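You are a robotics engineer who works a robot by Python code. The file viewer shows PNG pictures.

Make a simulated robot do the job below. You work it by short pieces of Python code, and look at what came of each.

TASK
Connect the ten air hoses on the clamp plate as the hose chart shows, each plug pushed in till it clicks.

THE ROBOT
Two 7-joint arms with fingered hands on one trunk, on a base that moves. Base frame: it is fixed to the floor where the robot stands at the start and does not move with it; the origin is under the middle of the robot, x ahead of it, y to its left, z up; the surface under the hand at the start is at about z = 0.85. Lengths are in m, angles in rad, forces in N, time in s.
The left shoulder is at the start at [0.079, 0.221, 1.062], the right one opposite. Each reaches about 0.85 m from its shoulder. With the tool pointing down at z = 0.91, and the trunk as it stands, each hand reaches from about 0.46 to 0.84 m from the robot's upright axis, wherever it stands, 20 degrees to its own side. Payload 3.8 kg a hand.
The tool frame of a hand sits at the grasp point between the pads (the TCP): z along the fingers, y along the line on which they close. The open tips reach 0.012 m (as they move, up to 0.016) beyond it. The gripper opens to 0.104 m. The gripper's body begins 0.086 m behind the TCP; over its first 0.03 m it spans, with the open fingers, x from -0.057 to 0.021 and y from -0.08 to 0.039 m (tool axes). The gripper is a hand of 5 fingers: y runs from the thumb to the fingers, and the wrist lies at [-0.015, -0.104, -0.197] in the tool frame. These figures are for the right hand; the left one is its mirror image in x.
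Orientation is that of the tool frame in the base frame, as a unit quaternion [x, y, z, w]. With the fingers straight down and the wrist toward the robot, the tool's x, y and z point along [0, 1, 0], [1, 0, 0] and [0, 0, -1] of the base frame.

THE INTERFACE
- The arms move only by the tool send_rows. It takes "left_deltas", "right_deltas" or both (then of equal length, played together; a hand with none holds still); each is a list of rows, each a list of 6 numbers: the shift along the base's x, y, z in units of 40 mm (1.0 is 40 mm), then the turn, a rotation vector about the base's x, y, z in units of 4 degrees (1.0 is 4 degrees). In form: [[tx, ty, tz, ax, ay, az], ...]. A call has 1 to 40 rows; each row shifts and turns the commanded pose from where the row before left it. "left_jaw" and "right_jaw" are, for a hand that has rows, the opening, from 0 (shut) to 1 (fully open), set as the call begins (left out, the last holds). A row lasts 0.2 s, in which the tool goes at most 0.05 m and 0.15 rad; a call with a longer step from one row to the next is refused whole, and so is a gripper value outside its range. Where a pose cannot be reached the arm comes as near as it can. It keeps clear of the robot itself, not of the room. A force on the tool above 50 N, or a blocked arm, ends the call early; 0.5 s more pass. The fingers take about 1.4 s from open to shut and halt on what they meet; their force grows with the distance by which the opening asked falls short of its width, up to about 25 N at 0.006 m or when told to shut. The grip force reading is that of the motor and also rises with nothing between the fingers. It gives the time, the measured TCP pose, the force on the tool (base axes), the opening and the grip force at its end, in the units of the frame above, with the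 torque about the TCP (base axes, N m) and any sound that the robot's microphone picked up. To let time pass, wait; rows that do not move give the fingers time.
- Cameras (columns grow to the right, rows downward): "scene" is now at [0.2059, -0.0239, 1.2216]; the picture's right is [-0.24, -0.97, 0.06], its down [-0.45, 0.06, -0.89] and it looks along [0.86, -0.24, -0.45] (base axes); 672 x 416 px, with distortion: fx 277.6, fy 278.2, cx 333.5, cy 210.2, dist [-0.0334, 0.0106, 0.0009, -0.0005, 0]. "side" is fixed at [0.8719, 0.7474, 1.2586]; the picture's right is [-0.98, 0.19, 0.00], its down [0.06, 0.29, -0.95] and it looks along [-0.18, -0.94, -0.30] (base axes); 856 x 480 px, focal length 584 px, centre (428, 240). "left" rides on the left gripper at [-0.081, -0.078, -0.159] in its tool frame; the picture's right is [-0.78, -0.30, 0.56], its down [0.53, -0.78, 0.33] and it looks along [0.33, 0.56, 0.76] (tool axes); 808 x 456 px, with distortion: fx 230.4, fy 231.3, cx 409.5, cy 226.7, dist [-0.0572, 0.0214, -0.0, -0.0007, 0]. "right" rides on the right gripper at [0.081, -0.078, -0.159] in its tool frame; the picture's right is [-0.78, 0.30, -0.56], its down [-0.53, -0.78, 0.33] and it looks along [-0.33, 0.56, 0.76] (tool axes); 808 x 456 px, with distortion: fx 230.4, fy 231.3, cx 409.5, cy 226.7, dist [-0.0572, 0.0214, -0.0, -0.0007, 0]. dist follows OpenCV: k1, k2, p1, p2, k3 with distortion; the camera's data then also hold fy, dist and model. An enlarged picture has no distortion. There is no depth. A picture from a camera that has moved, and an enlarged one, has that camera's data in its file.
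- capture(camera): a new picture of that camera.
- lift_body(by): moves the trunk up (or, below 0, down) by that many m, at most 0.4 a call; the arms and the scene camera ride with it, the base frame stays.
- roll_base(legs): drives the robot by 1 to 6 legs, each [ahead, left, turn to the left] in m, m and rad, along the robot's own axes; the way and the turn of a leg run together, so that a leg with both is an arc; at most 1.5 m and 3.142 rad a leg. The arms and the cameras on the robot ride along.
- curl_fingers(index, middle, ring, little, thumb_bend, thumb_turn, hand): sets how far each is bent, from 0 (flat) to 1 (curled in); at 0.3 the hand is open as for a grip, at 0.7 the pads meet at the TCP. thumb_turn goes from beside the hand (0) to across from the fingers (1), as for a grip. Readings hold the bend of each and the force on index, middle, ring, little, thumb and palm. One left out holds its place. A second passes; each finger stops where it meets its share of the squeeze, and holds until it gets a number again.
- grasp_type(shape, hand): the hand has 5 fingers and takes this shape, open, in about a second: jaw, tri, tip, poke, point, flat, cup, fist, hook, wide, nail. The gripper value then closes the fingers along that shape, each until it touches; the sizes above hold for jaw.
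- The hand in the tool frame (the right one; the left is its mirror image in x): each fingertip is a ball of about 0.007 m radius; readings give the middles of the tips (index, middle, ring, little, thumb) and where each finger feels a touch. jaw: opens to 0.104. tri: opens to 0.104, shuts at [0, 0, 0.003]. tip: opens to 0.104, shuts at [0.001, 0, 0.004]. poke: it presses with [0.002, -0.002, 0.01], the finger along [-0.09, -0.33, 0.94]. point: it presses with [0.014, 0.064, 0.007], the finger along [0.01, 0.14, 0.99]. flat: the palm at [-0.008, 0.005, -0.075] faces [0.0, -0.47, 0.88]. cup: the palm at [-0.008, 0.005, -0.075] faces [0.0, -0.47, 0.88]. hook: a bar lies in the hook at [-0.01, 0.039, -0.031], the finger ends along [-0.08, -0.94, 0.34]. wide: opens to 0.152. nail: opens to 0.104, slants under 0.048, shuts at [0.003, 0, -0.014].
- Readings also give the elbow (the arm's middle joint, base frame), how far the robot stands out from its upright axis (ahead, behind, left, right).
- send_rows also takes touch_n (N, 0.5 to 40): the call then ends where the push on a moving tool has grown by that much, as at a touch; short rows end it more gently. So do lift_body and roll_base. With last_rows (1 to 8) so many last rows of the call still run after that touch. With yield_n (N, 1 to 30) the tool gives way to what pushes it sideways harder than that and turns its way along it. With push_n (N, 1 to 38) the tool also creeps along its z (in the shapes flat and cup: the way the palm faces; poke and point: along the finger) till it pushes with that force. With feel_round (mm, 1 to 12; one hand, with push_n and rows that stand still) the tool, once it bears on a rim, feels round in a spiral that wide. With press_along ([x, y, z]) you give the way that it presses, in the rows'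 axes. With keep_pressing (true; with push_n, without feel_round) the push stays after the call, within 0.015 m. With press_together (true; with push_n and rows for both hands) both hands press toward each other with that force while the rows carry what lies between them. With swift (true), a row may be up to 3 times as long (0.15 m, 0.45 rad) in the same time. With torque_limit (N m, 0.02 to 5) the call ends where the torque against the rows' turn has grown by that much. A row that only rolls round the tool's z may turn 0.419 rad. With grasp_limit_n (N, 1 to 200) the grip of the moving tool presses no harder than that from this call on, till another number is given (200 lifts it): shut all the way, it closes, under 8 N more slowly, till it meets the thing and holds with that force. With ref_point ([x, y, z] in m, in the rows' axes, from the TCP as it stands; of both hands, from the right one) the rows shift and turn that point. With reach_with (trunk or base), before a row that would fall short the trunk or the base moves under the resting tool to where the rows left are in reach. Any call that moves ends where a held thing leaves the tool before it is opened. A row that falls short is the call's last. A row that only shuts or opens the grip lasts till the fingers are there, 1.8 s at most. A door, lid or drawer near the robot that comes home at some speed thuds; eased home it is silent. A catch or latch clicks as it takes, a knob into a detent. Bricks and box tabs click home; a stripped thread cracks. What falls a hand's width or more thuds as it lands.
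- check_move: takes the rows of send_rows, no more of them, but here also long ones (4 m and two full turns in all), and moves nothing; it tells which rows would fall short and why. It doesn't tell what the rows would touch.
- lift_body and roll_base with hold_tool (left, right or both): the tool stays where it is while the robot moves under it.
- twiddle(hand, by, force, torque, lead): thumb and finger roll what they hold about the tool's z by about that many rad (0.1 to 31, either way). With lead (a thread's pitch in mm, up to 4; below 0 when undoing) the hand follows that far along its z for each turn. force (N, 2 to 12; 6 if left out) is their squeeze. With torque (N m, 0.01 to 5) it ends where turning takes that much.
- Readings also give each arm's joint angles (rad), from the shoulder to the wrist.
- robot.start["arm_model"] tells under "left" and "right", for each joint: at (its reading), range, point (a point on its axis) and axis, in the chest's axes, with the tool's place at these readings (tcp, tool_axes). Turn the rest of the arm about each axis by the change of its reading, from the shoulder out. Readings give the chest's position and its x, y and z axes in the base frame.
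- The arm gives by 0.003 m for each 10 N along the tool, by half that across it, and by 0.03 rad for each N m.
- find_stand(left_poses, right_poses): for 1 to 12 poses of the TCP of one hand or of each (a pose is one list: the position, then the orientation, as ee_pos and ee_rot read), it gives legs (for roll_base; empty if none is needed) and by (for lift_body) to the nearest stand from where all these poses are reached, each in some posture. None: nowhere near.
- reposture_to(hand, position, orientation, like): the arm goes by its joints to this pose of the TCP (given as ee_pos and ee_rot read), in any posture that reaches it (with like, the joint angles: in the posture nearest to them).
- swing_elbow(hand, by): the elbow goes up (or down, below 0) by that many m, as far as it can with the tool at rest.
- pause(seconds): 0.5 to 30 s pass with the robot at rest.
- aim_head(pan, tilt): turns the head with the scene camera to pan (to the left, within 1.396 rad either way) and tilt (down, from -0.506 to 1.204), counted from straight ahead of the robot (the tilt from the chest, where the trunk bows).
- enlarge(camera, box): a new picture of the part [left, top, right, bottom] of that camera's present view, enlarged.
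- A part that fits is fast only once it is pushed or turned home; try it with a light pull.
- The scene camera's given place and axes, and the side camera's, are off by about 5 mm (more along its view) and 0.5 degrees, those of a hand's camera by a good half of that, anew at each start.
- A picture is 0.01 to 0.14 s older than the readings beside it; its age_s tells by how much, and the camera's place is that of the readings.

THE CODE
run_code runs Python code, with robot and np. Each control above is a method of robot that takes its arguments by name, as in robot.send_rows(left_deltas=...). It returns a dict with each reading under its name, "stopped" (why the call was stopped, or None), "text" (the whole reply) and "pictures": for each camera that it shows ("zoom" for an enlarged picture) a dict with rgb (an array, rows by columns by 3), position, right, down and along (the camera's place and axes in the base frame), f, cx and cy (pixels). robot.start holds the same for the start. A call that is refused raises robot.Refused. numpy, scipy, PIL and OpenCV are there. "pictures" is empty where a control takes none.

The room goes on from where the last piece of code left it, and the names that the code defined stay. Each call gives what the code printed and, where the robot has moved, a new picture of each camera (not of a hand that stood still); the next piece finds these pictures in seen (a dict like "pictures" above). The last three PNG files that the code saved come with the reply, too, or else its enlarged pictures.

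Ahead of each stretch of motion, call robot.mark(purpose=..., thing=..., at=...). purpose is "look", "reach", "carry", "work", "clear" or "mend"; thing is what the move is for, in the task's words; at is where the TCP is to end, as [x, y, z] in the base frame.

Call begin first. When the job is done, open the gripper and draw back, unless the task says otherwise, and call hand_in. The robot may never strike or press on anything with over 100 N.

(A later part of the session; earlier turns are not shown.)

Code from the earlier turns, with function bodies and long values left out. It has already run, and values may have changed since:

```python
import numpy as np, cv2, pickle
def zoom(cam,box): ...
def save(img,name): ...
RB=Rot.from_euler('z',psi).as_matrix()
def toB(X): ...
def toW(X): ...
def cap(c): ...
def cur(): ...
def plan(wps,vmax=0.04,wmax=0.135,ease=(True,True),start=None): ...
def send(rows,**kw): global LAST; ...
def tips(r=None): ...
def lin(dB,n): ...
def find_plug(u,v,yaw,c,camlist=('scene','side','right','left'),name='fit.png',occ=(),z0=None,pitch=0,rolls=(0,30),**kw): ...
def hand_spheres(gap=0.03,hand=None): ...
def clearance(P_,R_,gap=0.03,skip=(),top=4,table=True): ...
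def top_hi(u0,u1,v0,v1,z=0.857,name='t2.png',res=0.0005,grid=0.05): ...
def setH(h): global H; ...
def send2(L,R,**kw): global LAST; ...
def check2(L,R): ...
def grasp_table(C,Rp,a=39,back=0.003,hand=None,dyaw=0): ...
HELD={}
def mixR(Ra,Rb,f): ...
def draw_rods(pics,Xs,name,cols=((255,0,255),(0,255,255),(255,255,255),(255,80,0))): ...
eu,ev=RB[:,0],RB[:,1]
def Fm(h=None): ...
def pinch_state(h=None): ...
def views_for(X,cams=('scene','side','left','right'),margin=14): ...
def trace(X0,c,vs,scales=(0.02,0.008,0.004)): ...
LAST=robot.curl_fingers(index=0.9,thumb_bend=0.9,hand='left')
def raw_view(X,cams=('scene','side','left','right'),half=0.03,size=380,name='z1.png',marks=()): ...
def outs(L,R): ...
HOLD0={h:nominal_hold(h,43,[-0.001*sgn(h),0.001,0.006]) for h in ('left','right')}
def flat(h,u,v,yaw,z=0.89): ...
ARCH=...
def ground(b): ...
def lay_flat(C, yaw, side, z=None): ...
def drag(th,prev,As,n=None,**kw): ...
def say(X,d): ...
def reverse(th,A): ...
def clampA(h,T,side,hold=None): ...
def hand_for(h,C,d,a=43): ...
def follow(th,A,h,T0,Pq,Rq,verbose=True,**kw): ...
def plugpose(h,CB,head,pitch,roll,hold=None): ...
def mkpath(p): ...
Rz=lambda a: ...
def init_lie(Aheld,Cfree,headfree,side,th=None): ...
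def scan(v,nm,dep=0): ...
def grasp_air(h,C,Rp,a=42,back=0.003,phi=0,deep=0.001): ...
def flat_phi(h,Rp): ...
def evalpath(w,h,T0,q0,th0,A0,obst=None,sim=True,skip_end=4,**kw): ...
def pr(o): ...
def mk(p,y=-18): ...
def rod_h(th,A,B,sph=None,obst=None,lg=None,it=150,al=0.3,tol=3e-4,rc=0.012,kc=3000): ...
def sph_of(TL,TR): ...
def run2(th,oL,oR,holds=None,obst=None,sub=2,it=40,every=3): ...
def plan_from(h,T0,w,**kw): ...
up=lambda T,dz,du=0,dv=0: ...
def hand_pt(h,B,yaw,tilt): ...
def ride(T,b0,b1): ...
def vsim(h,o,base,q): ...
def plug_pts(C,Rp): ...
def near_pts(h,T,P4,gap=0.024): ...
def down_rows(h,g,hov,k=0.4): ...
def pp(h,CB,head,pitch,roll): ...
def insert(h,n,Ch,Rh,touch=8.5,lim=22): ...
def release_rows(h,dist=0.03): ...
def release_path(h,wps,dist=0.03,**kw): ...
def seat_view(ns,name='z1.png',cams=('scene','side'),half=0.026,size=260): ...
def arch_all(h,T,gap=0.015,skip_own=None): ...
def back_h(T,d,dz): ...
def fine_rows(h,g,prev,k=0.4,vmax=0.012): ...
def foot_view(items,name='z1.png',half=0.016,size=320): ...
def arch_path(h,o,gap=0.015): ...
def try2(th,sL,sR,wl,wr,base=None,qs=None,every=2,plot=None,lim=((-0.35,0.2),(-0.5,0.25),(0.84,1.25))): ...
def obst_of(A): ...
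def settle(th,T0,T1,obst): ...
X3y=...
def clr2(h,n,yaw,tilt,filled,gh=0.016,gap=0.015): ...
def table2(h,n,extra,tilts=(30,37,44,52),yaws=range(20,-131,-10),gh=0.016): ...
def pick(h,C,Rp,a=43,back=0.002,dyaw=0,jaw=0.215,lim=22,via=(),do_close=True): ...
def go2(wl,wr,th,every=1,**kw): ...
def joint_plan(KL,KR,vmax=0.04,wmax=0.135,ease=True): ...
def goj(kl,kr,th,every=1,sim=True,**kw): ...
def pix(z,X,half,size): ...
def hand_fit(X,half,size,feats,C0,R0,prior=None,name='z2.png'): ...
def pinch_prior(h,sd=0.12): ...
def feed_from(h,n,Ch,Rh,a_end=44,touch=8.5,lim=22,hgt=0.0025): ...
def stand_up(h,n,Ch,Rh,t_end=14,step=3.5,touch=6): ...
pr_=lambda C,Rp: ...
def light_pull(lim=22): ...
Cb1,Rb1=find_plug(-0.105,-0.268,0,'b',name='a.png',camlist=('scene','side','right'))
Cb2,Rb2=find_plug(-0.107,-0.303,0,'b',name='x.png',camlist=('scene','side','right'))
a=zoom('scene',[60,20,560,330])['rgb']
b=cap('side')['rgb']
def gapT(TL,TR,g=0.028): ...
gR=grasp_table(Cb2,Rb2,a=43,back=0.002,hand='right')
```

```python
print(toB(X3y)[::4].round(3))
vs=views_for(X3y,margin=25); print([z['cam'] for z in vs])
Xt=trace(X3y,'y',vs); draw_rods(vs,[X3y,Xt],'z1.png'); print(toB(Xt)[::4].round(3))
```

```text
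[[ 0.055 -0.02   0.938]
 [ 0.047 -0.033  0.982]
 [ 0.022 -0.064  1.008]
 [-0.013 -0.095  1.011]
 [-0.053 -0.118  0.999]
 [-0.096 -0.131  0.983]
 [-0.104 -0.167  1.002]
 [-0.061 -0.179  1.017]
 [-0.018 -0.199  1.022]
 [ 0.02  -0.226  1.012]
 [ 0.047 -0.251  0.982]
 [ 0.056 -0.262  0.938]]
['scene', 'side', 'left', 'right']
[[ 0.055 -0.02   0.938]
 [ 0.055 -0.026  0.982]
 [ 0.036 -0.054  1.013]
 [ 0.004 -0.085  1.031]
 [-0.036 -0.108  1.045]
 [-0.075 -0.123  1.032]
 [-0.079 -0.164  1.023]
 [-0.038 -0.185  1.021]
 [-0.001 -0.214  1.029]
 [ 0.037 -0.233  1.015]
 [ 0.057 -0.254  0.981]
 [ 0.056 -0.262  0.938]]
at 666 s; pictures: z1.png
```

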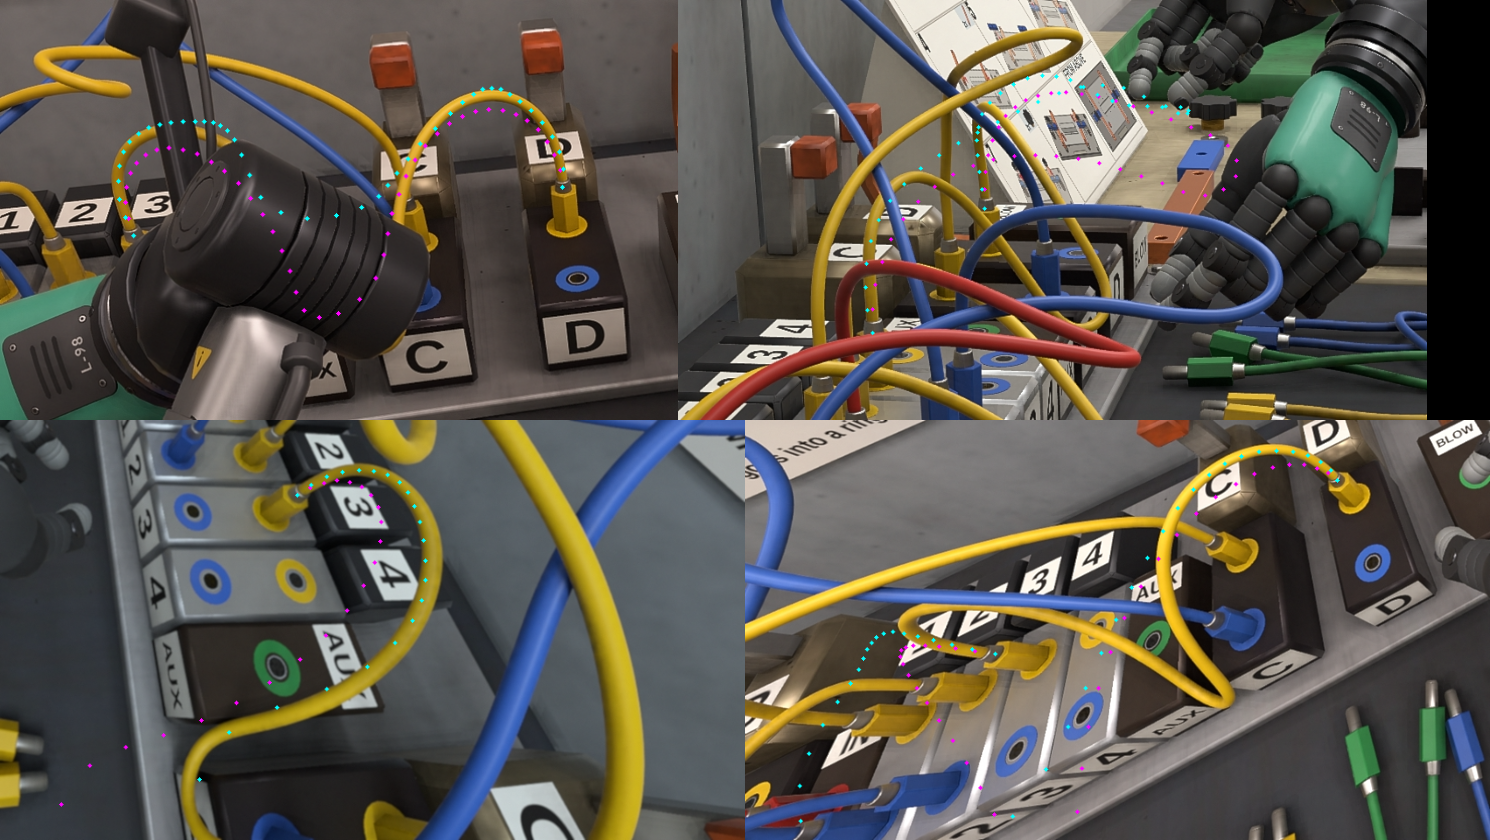

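```python
from scipy.interpolate import CubicSpline
def curve_from(Pb,n=None):
    n=n or len(X3y); Pb=np.array(Pb,float); s=np.r_[0,np.cumsum(np.linalg.norm(np.diff(Pb,axis=0),axis=1))]
    D=CubicSpline(s,Pb)(np.linspace(0,s[-1],600)); c=np.r_[0,np.cumsum(np.linalg.norm(np.diff(D,axis=0),axis=1))]; print('length %.3f'%c[-1])
    t=np.linspace(0,c[-1],n); return toW(np.array([np.interp(t,c,D[:,k]) for k in range(3)]).T)
g0=curve_from([(.055,-.02,.938),(.058,-.028,.98),(.056,-.07,.995),(.04,-.11,.97),(.005,-.135,.935),(-.03,-.145,.905),(-.05,-.165,.91),(-.04,-.185,.96),(-.015,-.2,1.0),(.02,-.225,1.015),(.05,-.252,.985),(.056,-.262,.938)])
Xt=trace(g0,'y',vs); draw_rods(vs,[g0,Xt],'z1.png'); print(toB(Xt)[::4].round(3))
```

```text
length 0.532
[[ 0.055 -0.02   0.938]
 [ 0.056 -0.027  0.985]
 [ 0.046 -0.064  1.006]
 [ 0.029 -0.102  0.985]
 [ 0.007 -0.124  0.948]
 [-0.019 -0.132  0.908]
 [-0.037 -0.165  0.917]
 [-0.026 -0.181  0.964]
 [-0.003 -0.195  1.006]
 [ 0.034 -0.223  1.017]
 [ 0.056 -0.252  0.984]
 [ 0.056 -0.262  0.938]]
at 666 s; pictures: z1.png
```

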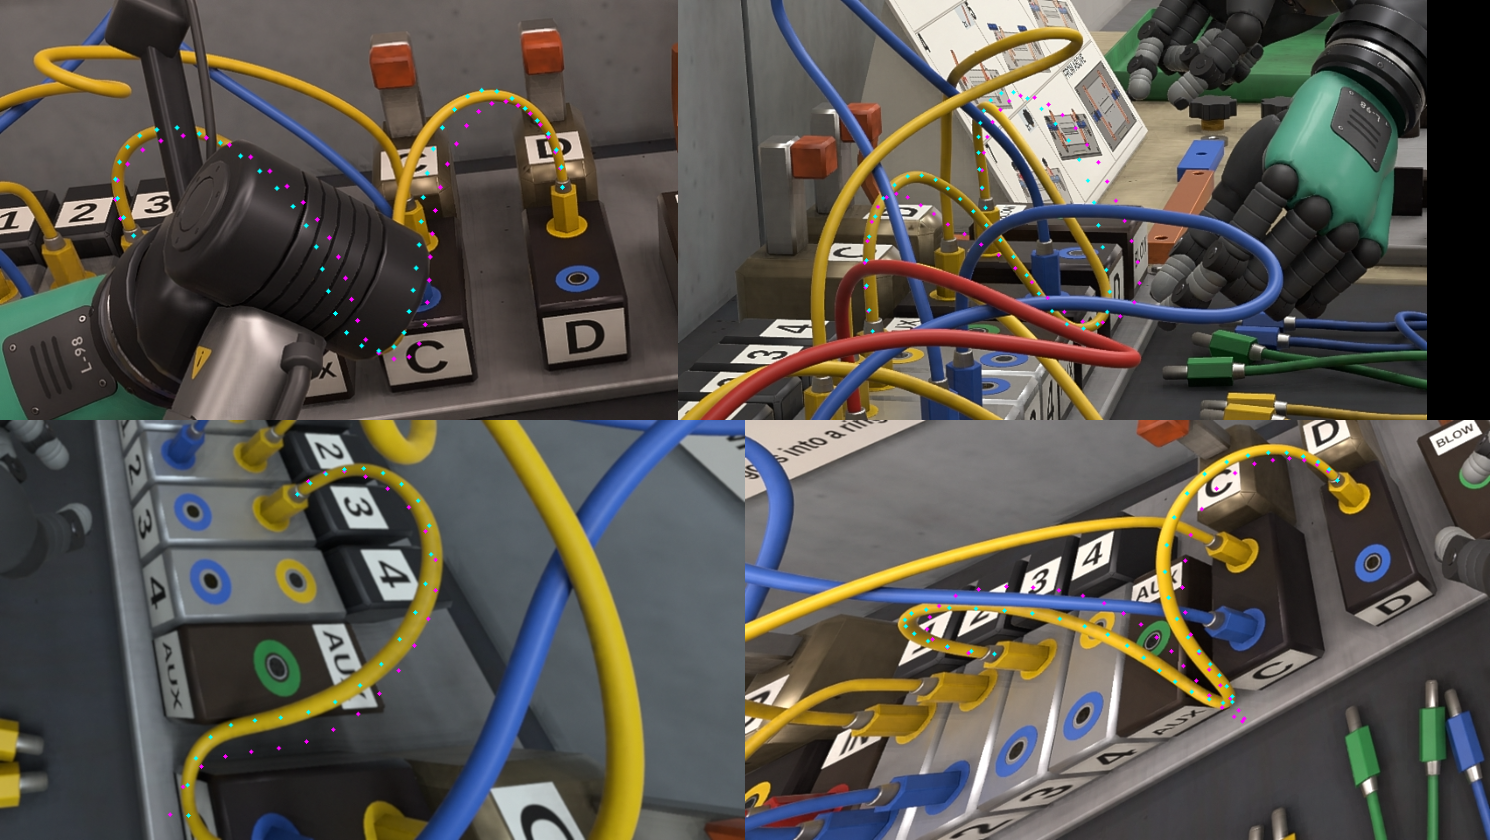

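```python
ARCH['3y']=Xt; obst=obst_of(ARCH)
dL=Rb1[:,2]
gA=grasp_table(Cb1-dL*0.030+ev*0.001,Rb1,a=43,back=0.002,hand='left'); hvA=up(gA,0.012)
def mixT(A,B,k): return (A[0]*(1-k)+B[0]*k,mixR(A[1],B[1],k))
kl=[hand_pt('left',[-0.135,-0.07,0.975],-60,35),hand_pt('left',[-0.15,-0.17,0.96],15,20),up(gA,0.05,-0.005,0.012),hvA]
gRr=grasp_table(Cb2,Rb2,a=43,back=0.002,hand='right')
wR=up(gRr,0.06,-0.005,-0.085)
kr=[hand_pt('right',[-0.07,-0.37,1.0],-10,35),hand_pt('right',[-0.095,-0.39,0.97],40,15),up(wR,0.015),wR]
L,R,_,_=goj(kl,kr,None,sim=False); check2(L,R)
print(toB(tips()) if False else '',[clearance(*T,0.02,top=2) for T in [wR]])
```

```text
left q6 -2.00..-0.83 q4 2.27 q2 0.12 [ 0.68  0.61 -0.91  1.94  0.51 -0.83 -0.69] {} (0.0781, 'valves', 'thT')
   right q6 -1.36..-0.81 q4 1.79 q2 0.40 [ 0.83  0.78 -0.79  1.77  1.33 -0.81 -1.42] {} (0.0605, 'bars', 'thT')
   gap 0.04 32 rows
32 rows: ['every row is in reach']
 [[(0.059, 'bars', 'thT'), (0.0614, 'fixblock', 'camE')]]
at 666 s; pictures: scene, side
```

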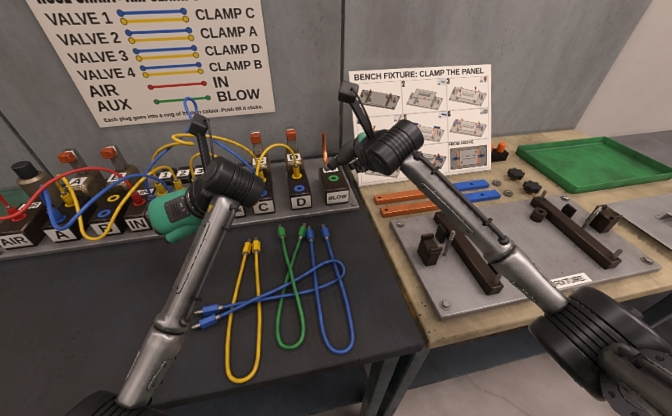

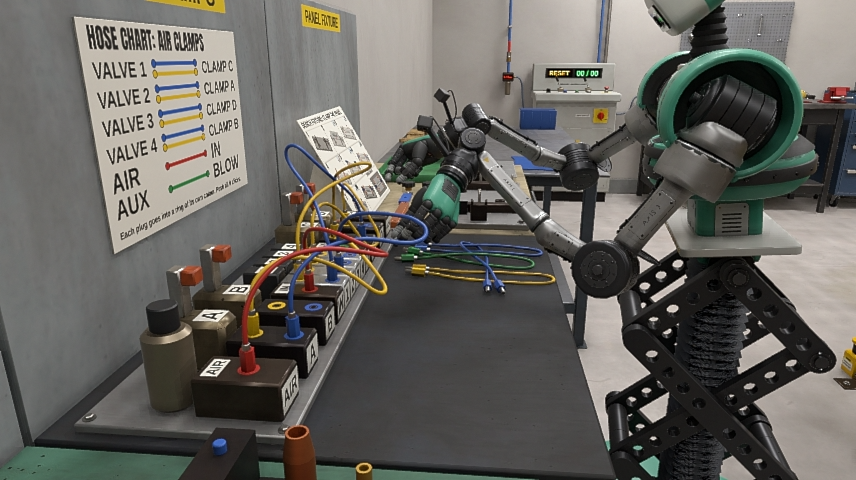

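```python
robot.mark(purpose='reach',thing='blue air hose for valve 3 to clamp D',at=[float(x) for x in grasp_table(Cb1,Rb1,a=43,back=0.002,hand='left')[0]])
send2(L+[[0]*6],R+[[0]*6],left_jaw=0.24,right_jaw=0.215)
setH('left'); err=cur()[0]-hvA[0]; print((err@RB).round(4),toB(tips()).round(4))
raw_view(Cb1-dL*0.02,cams=('scene','side','left','right'),half=0.045)
```

```text
t 673.6 stop: None []
   L [-0.1402 -0.2625  0.874 ] F [0.7 0.6 0.6] gap 0.0236 ff [0.0, 0.0, 0.0, 0.1, 0.0, 0.0] q [ 0.68  0.6  -0.89  1.93  0.53 -0.83 -0.71] elb [-0.43  0.13  0.97]
   R [-0.118  -0.3909  0.9177] F [-0.7 -0.6  0.1] gap 0.0222 ff [0.0, 0.0, 0.0, 0.0, 0.0, 0.0] q [ 0.81  0.77 -0.76  1.78  1.31 -0.82 -1.42] elb [-0.54 -0.64  1.01]
[0.0025 0.0042 0.0019] [[-0.1384 -0.2821  0.8715]
 [-0.1359 -0.2421  0.8736]]
at 674 s; pictures: scene, right, left, side, z1.png
```

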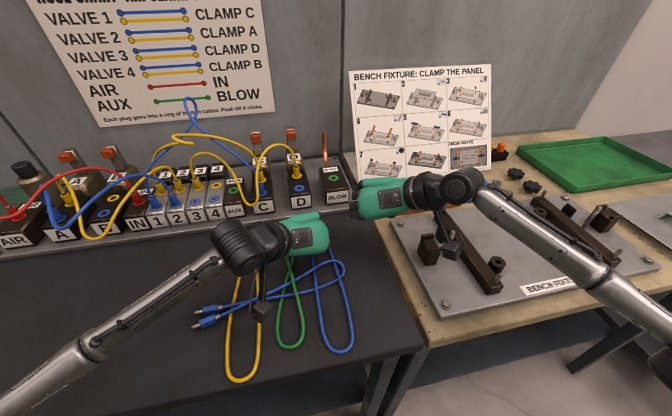

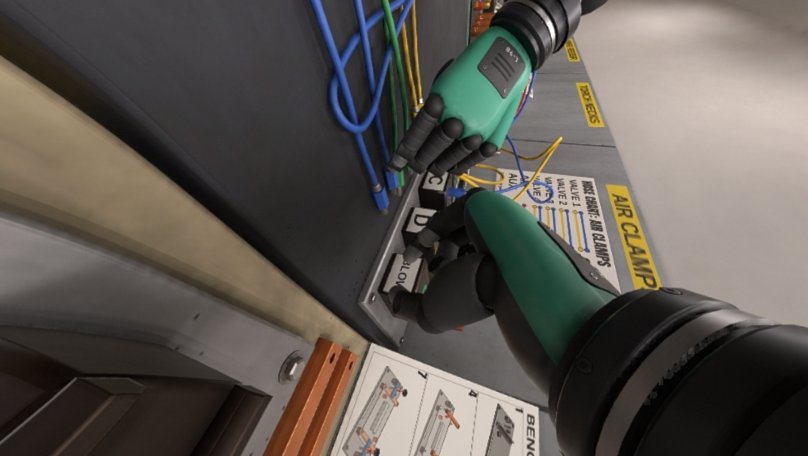

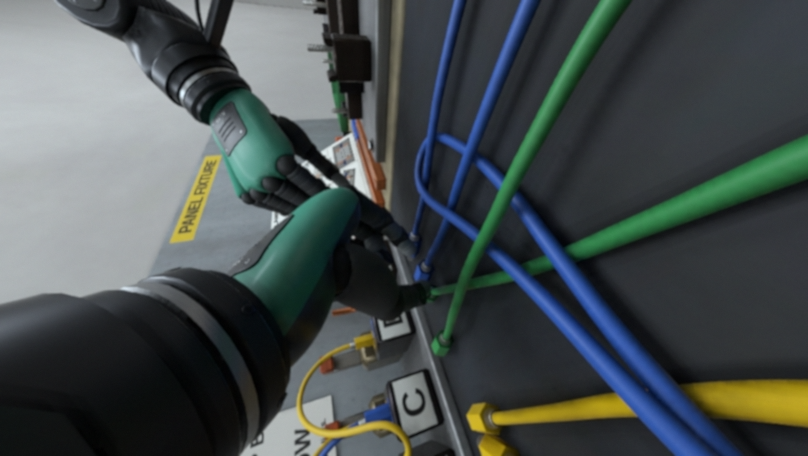

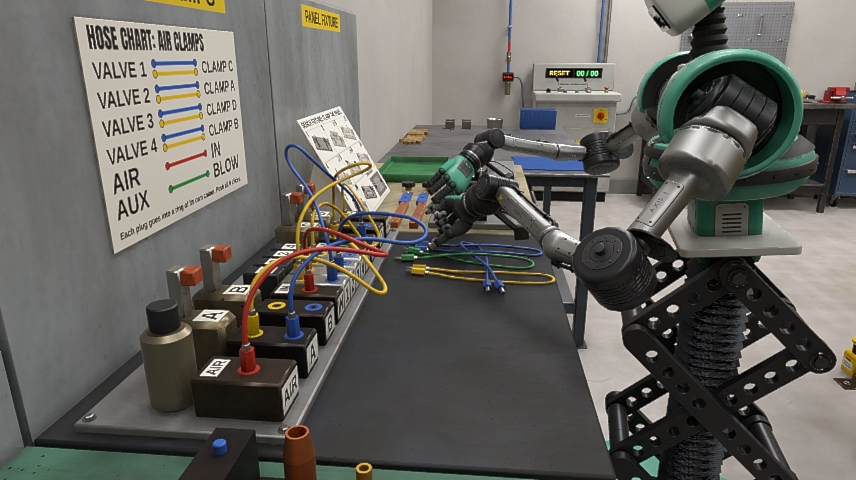

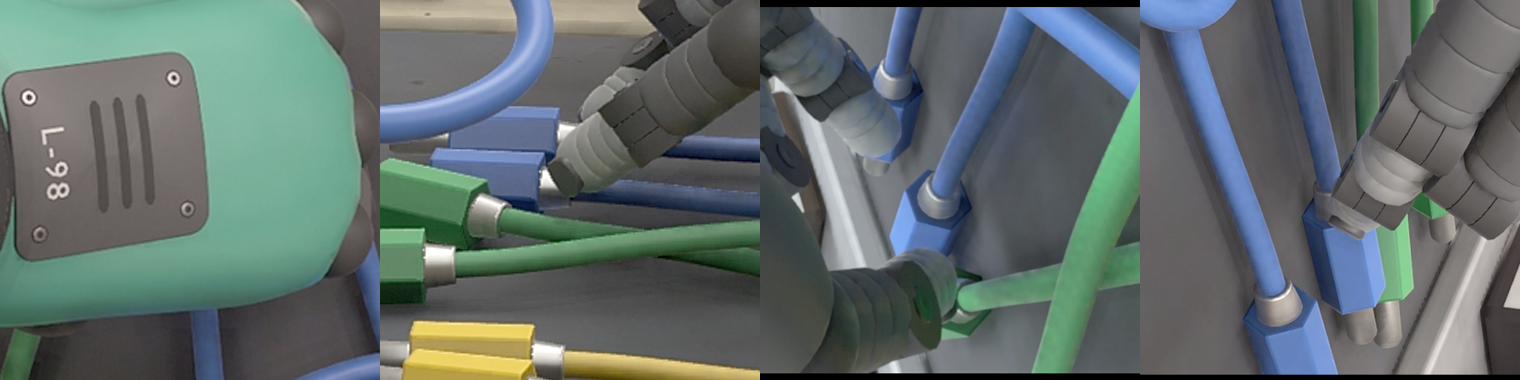

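```python
setH('left'); P_,R_=cur()
rows,_,_=plan([(P_+RB@[-0.003,-0.0058,-0.008],R_),(P_+RB@[-0.002,-0.0058,-0.0130],R_),(P_+RB@[0.008,-0.001,-0.0133],R_),(P_+RB@[0.015,0.001,-0.0133],R_)],vmax=0.005)
send(rows+[[0]*6],touch_n=5); print(toB(tips()).round(4))
raw_view(Cb1-dL*0.01,cams=('side','left','right'),half=0.045,size=460)
```

```text
t 676.0 stop: None | tcpB [-0.127  -0.2636  0.8608] F [0.5 0.1 0.6] gap 0.0265 ff [0.2, 0.0, 0.0, 0.1, 0.7, 0.0] q [ 0.69  0.59 -0.9   1.86  0.55 -0.78 -0.74] []
[[-0.1259 -0.2823  0.8589]
 [-0.1227 -0.2432  0.8604]]
at 676 s; pictures: scene, left, side, z1.png
```

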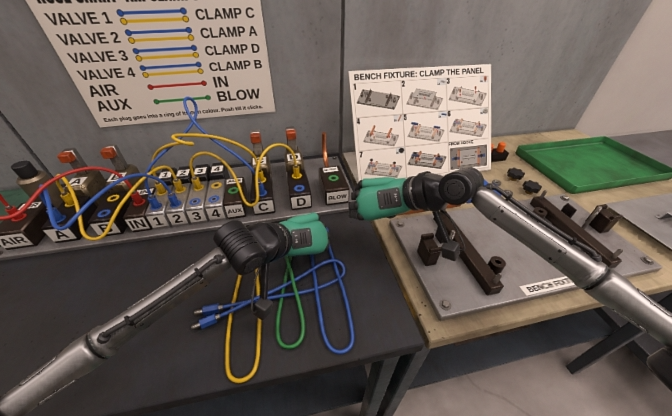

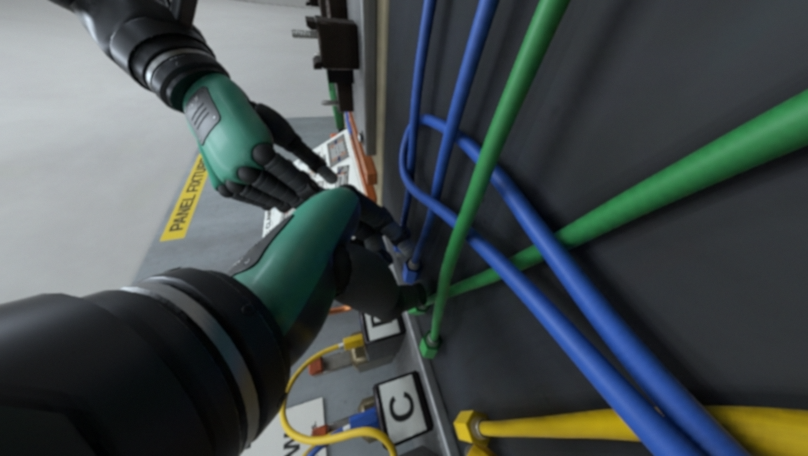

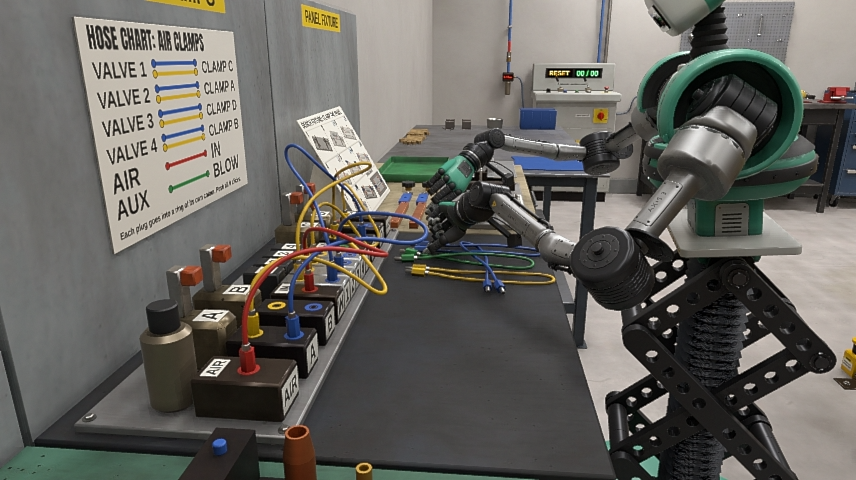

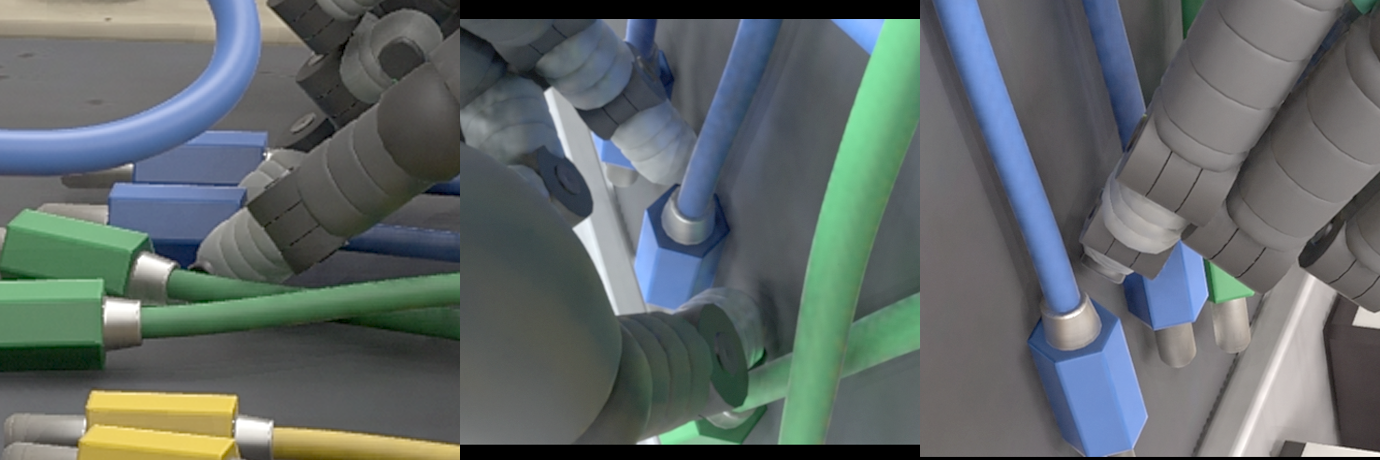

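```python
setH('left'); P_,R_=cur(); Tm=toB(tips()).mean(0); d=np.array([-0.1106,-0.2694])-Tm[:2]
rows,_,_=plan([(P_+RB@[d[0]*0.25,d[1]*0.8,0],R_),(P_+RB@[d[0],d[1],0],R_)],vmax=0.005)
send(rows+lin([0,0,-0.006],4)+[[0]*6],touch_n=4.5,jaw=0.21); T=toB(tips()); print(T.round(4),T.mean(0).round(4))
raw_view(Cb1,cams=('side','left','right'),half=0.045,size=460)
```

```text
t 677.5 stop: stopped in row 6 (left hand): the held thing left the tool; the commanded pose is now the measured one | tcpB [-0.1173 -0.2695  0.8602] F [ 0.1 -0.1  1.1] gap 0.0232 ff [0.0, 0.0, 0.0, 0.0, 0.4, 0.0] q [ 0.72  0.56 -0.91  1.82  0.56 -0.78 -0.75] []
[[-0.115  -0.2886  0.8575]
 [-0.1148 -0.2511  0.8583]] [-0.1149 -0.2699  0.8579]
at 678 s; pictures: scene, left, side, z1.png
```

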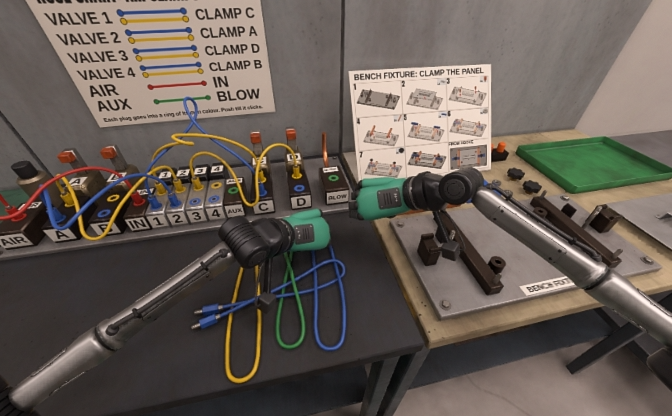

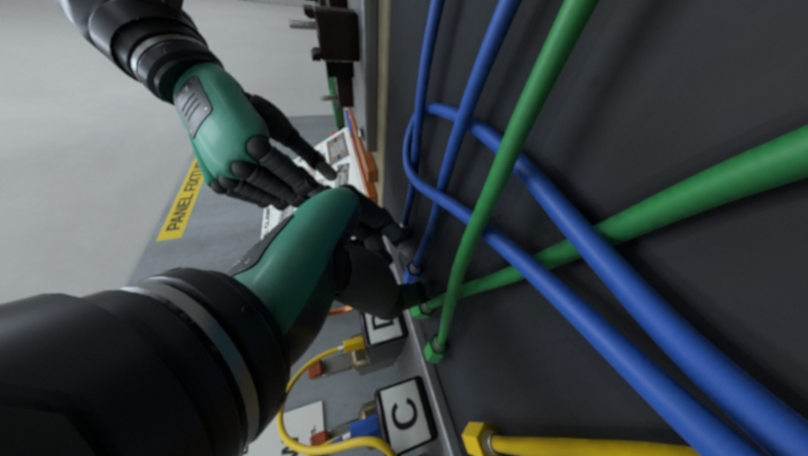

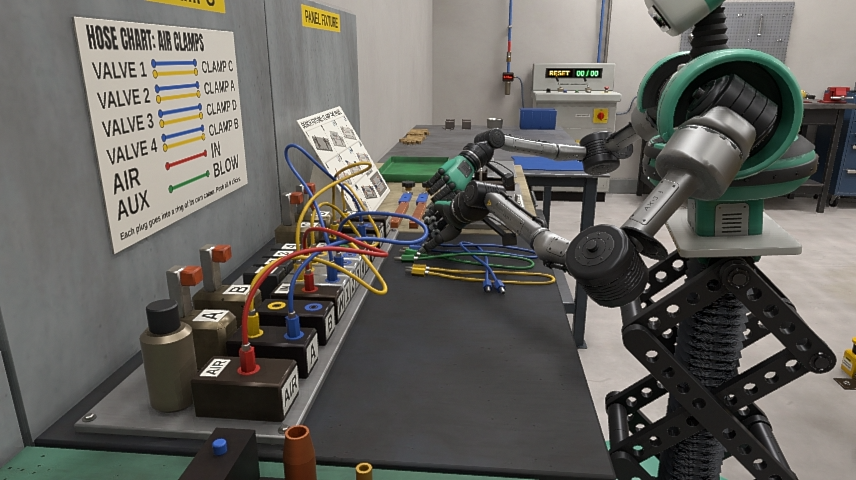

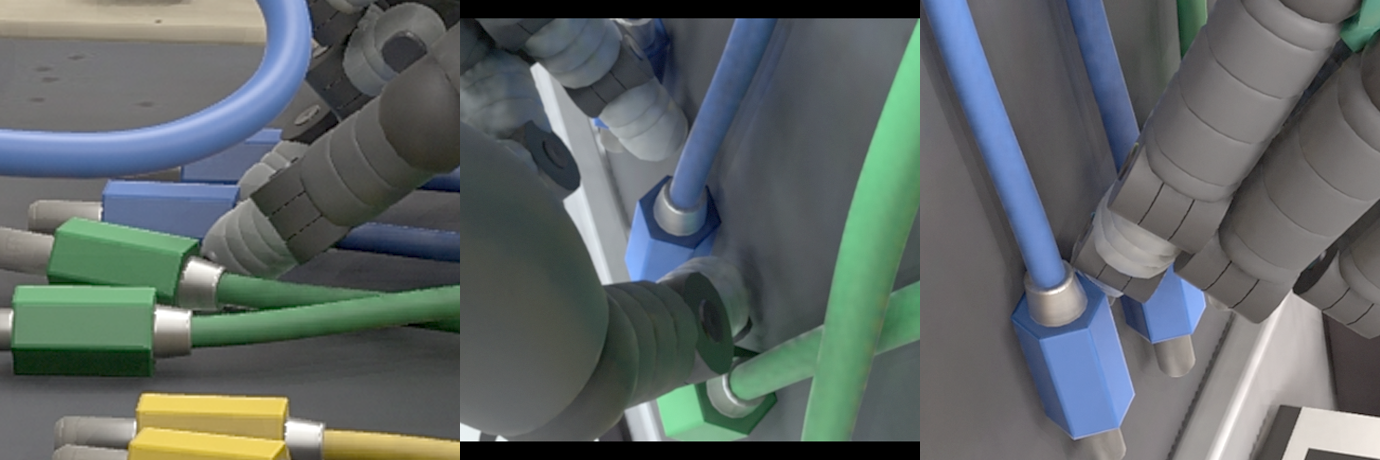

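```python
X=Cb1+eu*0.010
raw_view(X,cams=('side','left','right'),half=0.04,size=500,marks=[X,X+dL*0.028,X-dL*0.013,X+dL*0.013])
```

```text
at 678 s; pictures: z1.png
```

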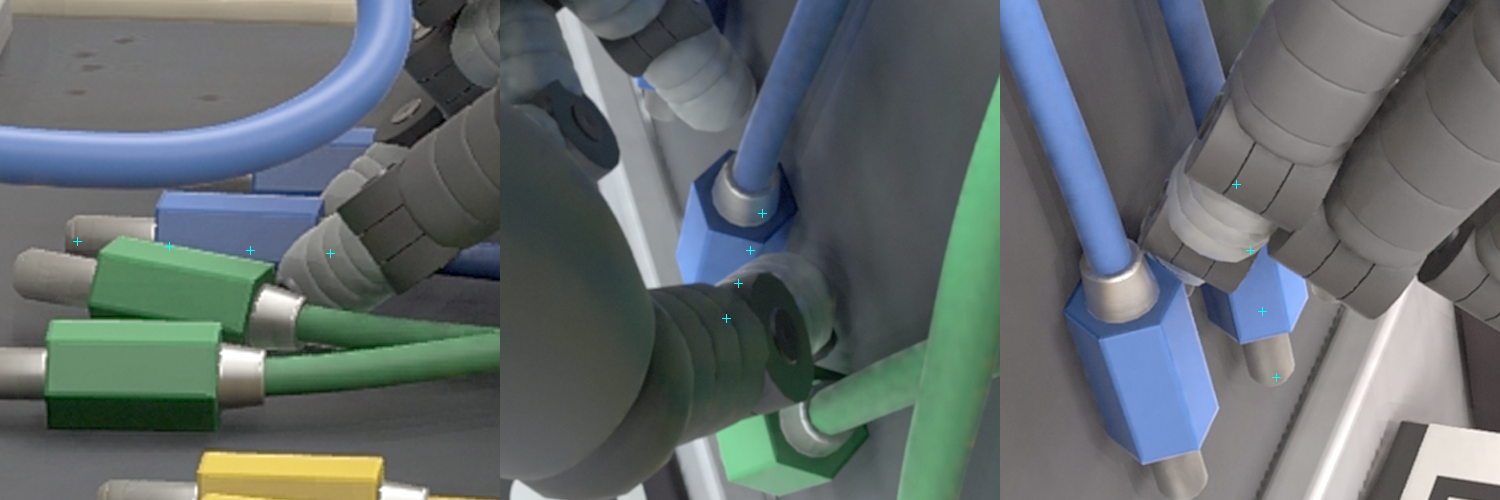

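```python
Cb1,Rb1=find_plug(-0.0965,-0.270,-2.7,'b',camlist=('side','left','right'),name='z1.png')
Cg2,Rg2=find_plug(-0.088,-0.243,-15,'g',camlist=('side','left'),name='z2.png')
Cb2,Rb2=find_plug(-0.1086,-0.3044,0.7,'b',camlist=('side','right','scene'),name='z3.png')
```

```text
plug [-0.0965 -0.2727  0.8568] yaw -1.0 pitch -0.5 roll 8.9 [42, 30, 17] [-0.1  0.8 -0.8 -0.2  0.1 -0.1] 0.76
plug [-0.091  -0.2425  0.8571] yaw -14.8 pitch 3.4 roll 4.6 [59, 30] [ 0.1  0.8 -0.8  0. ] 0.6
plug [-0.111  -0.3069  0.8559] yaw 1.1 pitch -0.7 roll 3.9 [19, 64, 6] [ 0.  -0.1 -0.1 -0.1  0.  -0. ] 0.68
at 678 s; pictures: z1.png, z2.png, z3.png
```

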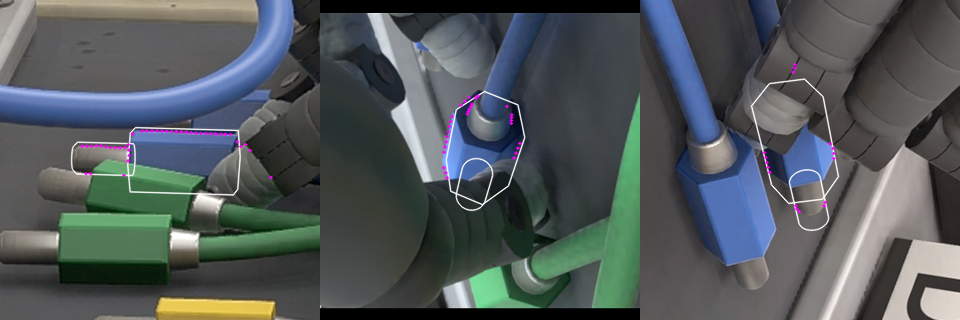

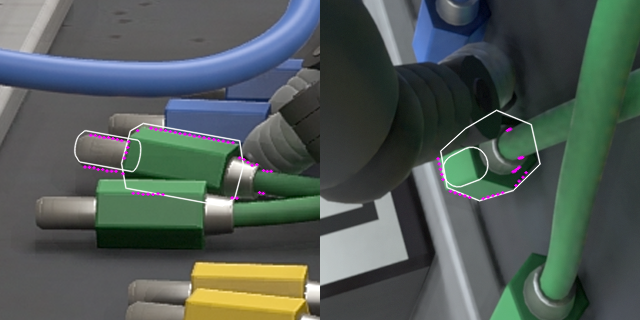

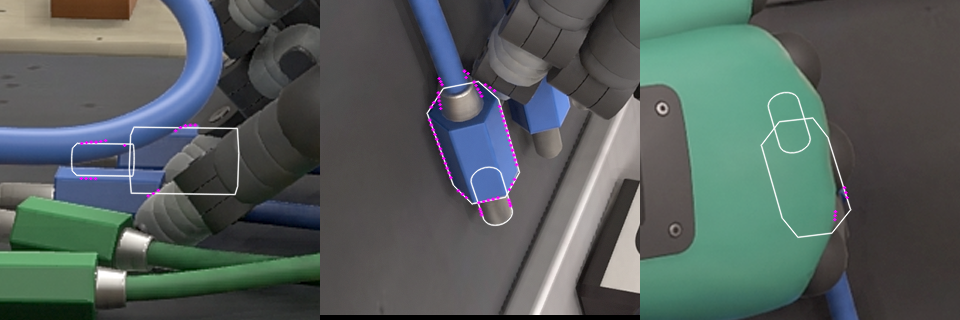

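```python
setH('left'); P_,R_=cur(); Tm=toB(tips()).mean(0); d=np.array([-0.0985,-0.2730])-Tm[:2]
rows,_,_=plan([(P_+RB@[0.001,d[1]*0.6,0.008],R_),(P_+RB@[d[0]*0.7,d[1],0.011],R_),(P_+RB@[d[0],d[1],0.008],R_)],vmax=0.008)
send(rows+[[0]*6]); T=toB(tips()); print(T.round(4),T.mean(0).round(4))
Tm=T.mean(0); d=np.array([-0.0985,-0.2730])-Tm[:2]; P_,R_=cur()
send(lin([0.6*d[0],0.6*d[1],-(Tm[2]-0.857)],3)+lin([0,0,-0.004],3)+[[0]*6],touch_n=4.5); T=toB(tips()); print(T.round(4),T.mean(0).round(4))
raw_view(Cb1,cams=('side','left','right'),half=0.04,size=460)
```

```text
t 679.1 stop: None | tcpB [-0.1003 -0.2718  0.869 ] F [0.3 0.4 0.2] gap 0.0216 ff [0.0, 0.0, 0.0, 0.0, 0.0, 0.0] q [ 0.77  0.54 -0.91  1.76  0.61 -0.78 -0.78] []
[[-0.099  -0.2895  0.8664]
 [-0.0979 -0.2534  0.8672]] [-0.0985 -0.2715  0.8668]
t 680.9 stop: stopped in row 6 (left hand): the force on the tool changed by as much as was asked; the commanded pose now lies on the row's line, as far along as the tool got | tcpB [-0.1016 -0.2745  0.8613] F [-0.6 -0.8  1.9] gap 0.0196 ff [0.6, 0.0, 0.1, 0.1, 1.7, 0.1] q [ 0.76  0.53 -0.92  1.75  0.6  -0.76 -0.79] []
[[-0.1002 -0.2922  0.8587]
 [-0.0975 -0.2551  0.8608]] [-0.0988 -0.2737  0.8598]
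at 682 s; pictures: scene, left, side, z1.png
```

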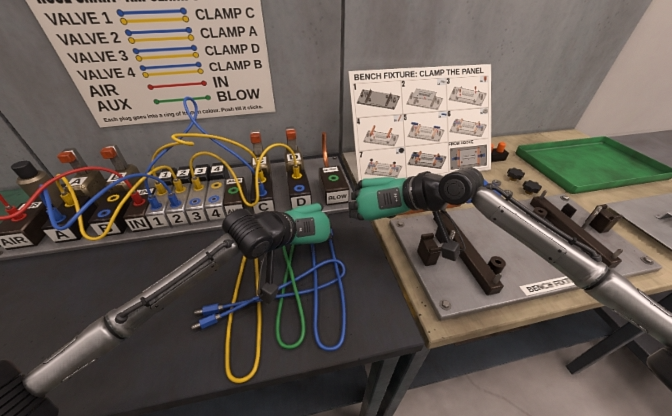

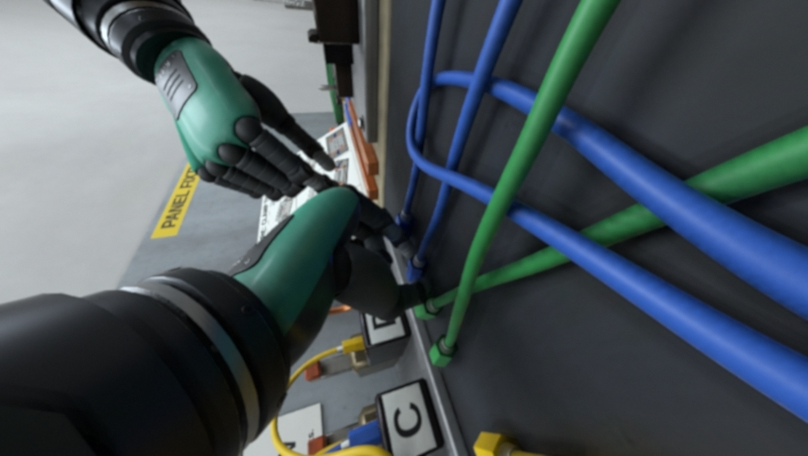

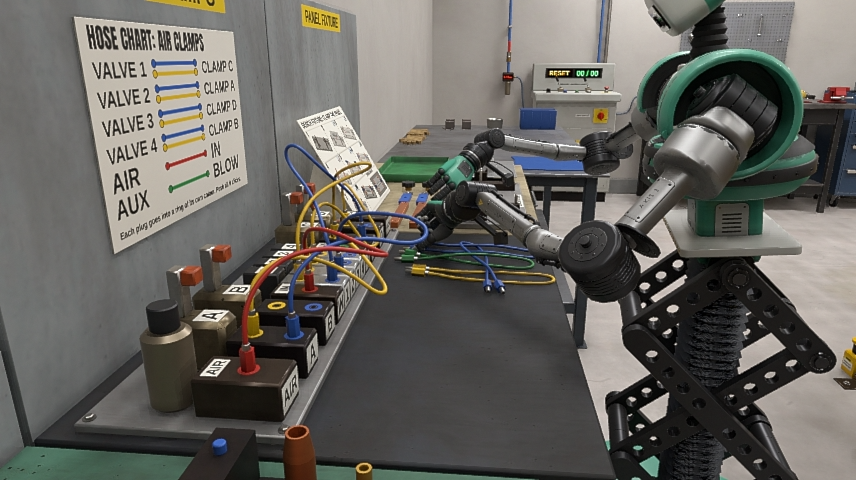

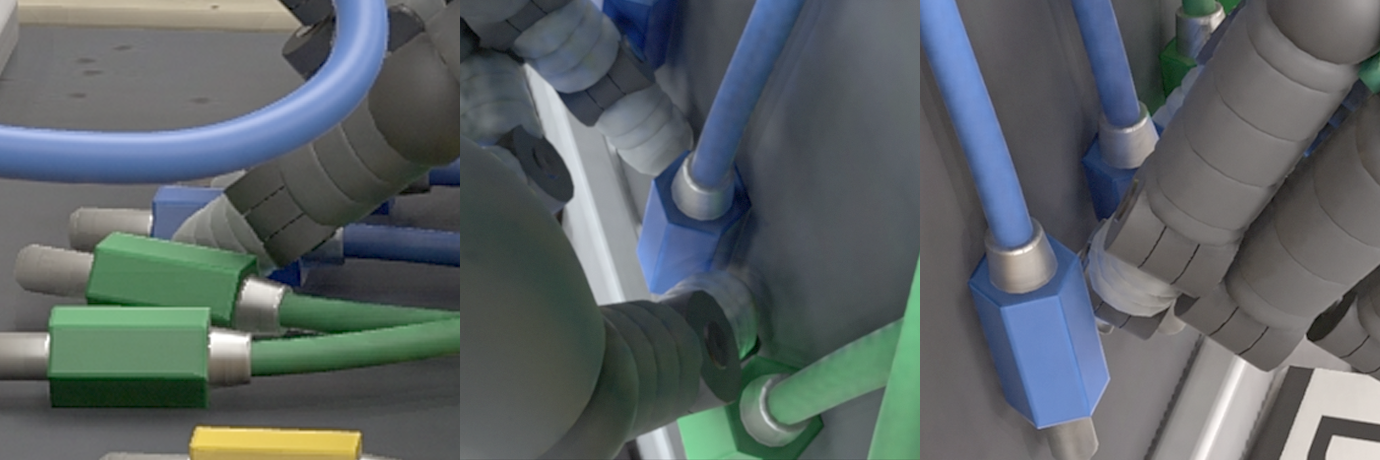

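```python
setH('left'); F=Fm(); r=send(lin([0.0003,0.0004,-max(0.0008,(5.5-F[2])/2500)],1)+[[0]*6]*6,jaw=0.0,grasp_limit_n=22); pinch_state(); print(toB(tips()).round(4))
raw_view(Cb1,cams=('side','left','right'),half=0.04,size=460)
```

```text
t 683.4 stop: None | tcpB [-0.1017 -0.274   0.861 ] F [-0.4  0.1  4.7] gap 0.0215 ff [1.0, 0.1, 0.0, 0.1, 3.6, 0.0] q [ 0.76  0.54 -0.92  1.75  0.6  -0.76 -0.79] []
   left pinch: tips dx -0.0022 dy 0.0371 dz 0.0008 force 1.0 3.6
[[-0.1003 -0.2917  0.8584]
 [-0.0977 -0.2547  0.8605]]
at 683 s; pictures: scene, left, side, z1.png
```

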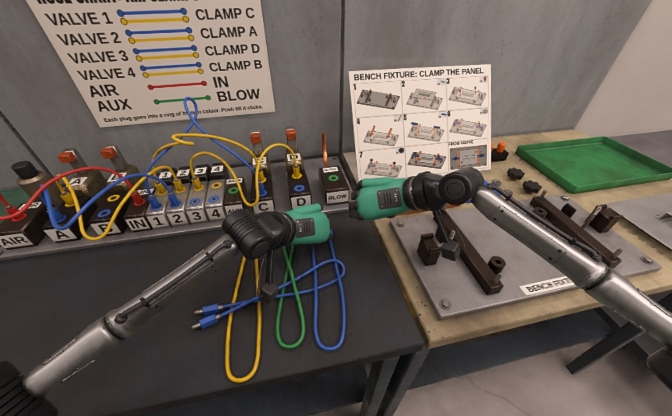

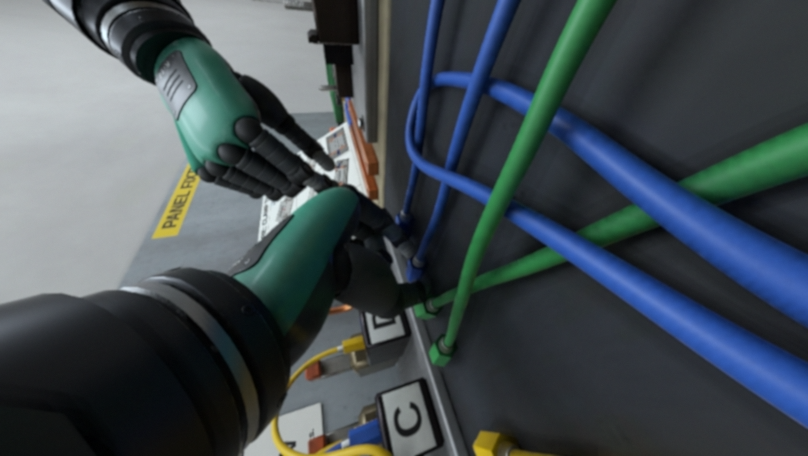

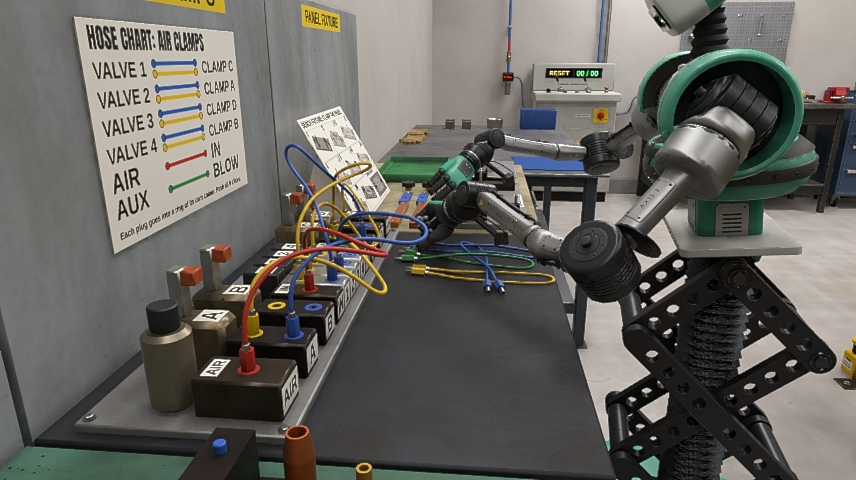

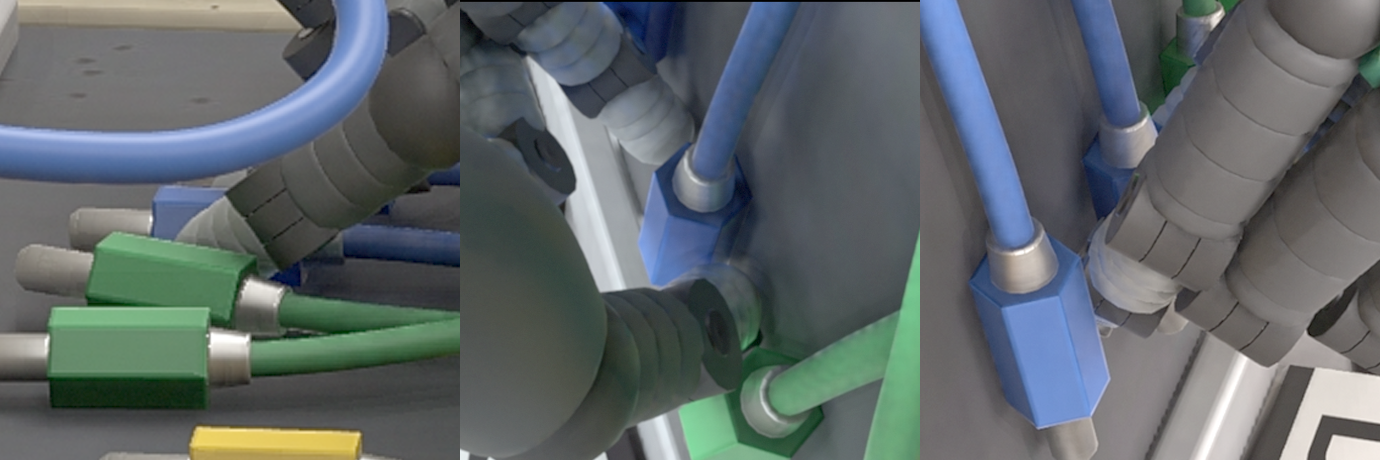

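```python
print(LAST['text']); print(LAST.keys())
```

```text
t: 683.4
left_ee_pos: [0.6664, -0.4526, 0.861]
left_ee_rot: [0.905, -0.151, 0.393, 0.066]
left_wrist_force: [-1.1, -1.4, 4.4]
left_mean force: [-0.33, 0.2, 4.7]
left_ft_torque: [0.03, -0.02, 0.03]
left_finger_gap: 0.0215
left_grip_force: 0.1
left_shape: tip
left_bend: [0.61, 0.93, 0.95, 0.96, 0.62, 1.0]
left_finger forces: [1.0, 0.1, 0.0, 0.1, 3.6, 0.0]
left_fingertips: [[-0.0004, 0.0176, 0.0034], [0.008, -0.0033, -0.0464], [0.0252, -0.0073, -0.0551], [0.0356, -0.0078, -0.0616], [0.0018, -0.0195, 0.0026]]
left_touch: [[-0.0034, 0.0196, 0.0118], -, -, -, [-0.0027, -0.0226, 0.0124]]
left_joint angles: [0.756, 0.536, -0.916, 1.749, 0.595, -0.761, -0.787]
left_elbow: [0.4748, 0.0019, 0.9712]
right_ee_pos: [0.6168, -0.5586, 0.9197]
right_ee_rot: [0.128, 0.908, -0.057, 0.396]
right_wrist_force: [-0.8, 0.2, 0.9]
right_mean force: [0.06, -0.15, 0.01]
right_ft_torque: [-0.01, 0.03, 0.02]
right_finger_gap: 0.0222
right_grip_force: 0.0
right_shape: tip
right_bend: [0.61, 0.93, 0.95, 0.96, 0.61, 1.0]
right_finger forces: [0.1, 0.0, 0.0, 0.0, 0.0, 0.0]
right_fingertips: [[0.0012, 0.0179, 0.0044], [-0.0082, -0.0038, -0.0479], [-0.0256, -0.0069, -0.056], [-0.0371, -0.0087, -0.0615], [-0.0001, -0.0191, 0.0033]]
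right_joint angles: [0.808, 0.77, -0.766, 1.775, 1.312, -0.817, -1.417]
right_elbow: [0.1428, -0.6816, 1.0164]
left joints allow a turn about the tool's z of: [2.094, -1.047]
trunk travel left (down, up): [-0.249, 0.207]
robot x, y, heading: [0.128, -0.2276, -0.438]
stands out: [0.602, 0.336, 0.427, 0.49]
chest position: [0.1326, -0.2268, 1.1765]
chest axes: [[0.8996, -0.4219, -0.1132], [0.4246, 0.9054, 0.0001], [0.1025, -0.0482, 0.9936]]
head pan, tilt: [-0.052, 0.599]
stops so far: 1, the hardest at 54 N
dict_keys(['stopped', 'text', 't', 'left_ee_pos', 'left_ee_rot', 'left_wrist_force', 'left_mean force', 'left_ft_torque', 'left_finger_gap', 'left_grip_force', 'left_shape', 'left_bend', 'left_finger forces', 'left_fingertips', 'left_touch', 'left_joint angles', 'left_elbow', 'right_ee_pos', 'right_ee_rot', 'right_wrist_force', 'right_mean force', 'right_ft_torque', 'right_finger_gap', 'right_grip_force', 'right_shape', 'right_bend', 'right_finger forces', 'right_fingertips', 'right_joint angles', 'right_elbow', "left joints allow a turn about the tool's z of", 'trunk travel left (down, up)', 'robot x, y, heading', 'stands out', 'chest position', 'chest axes', 'head pan, tilt', 'stops so far', 'pictures'])
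at 683 s; pictures: none, as the robot has not moved
```

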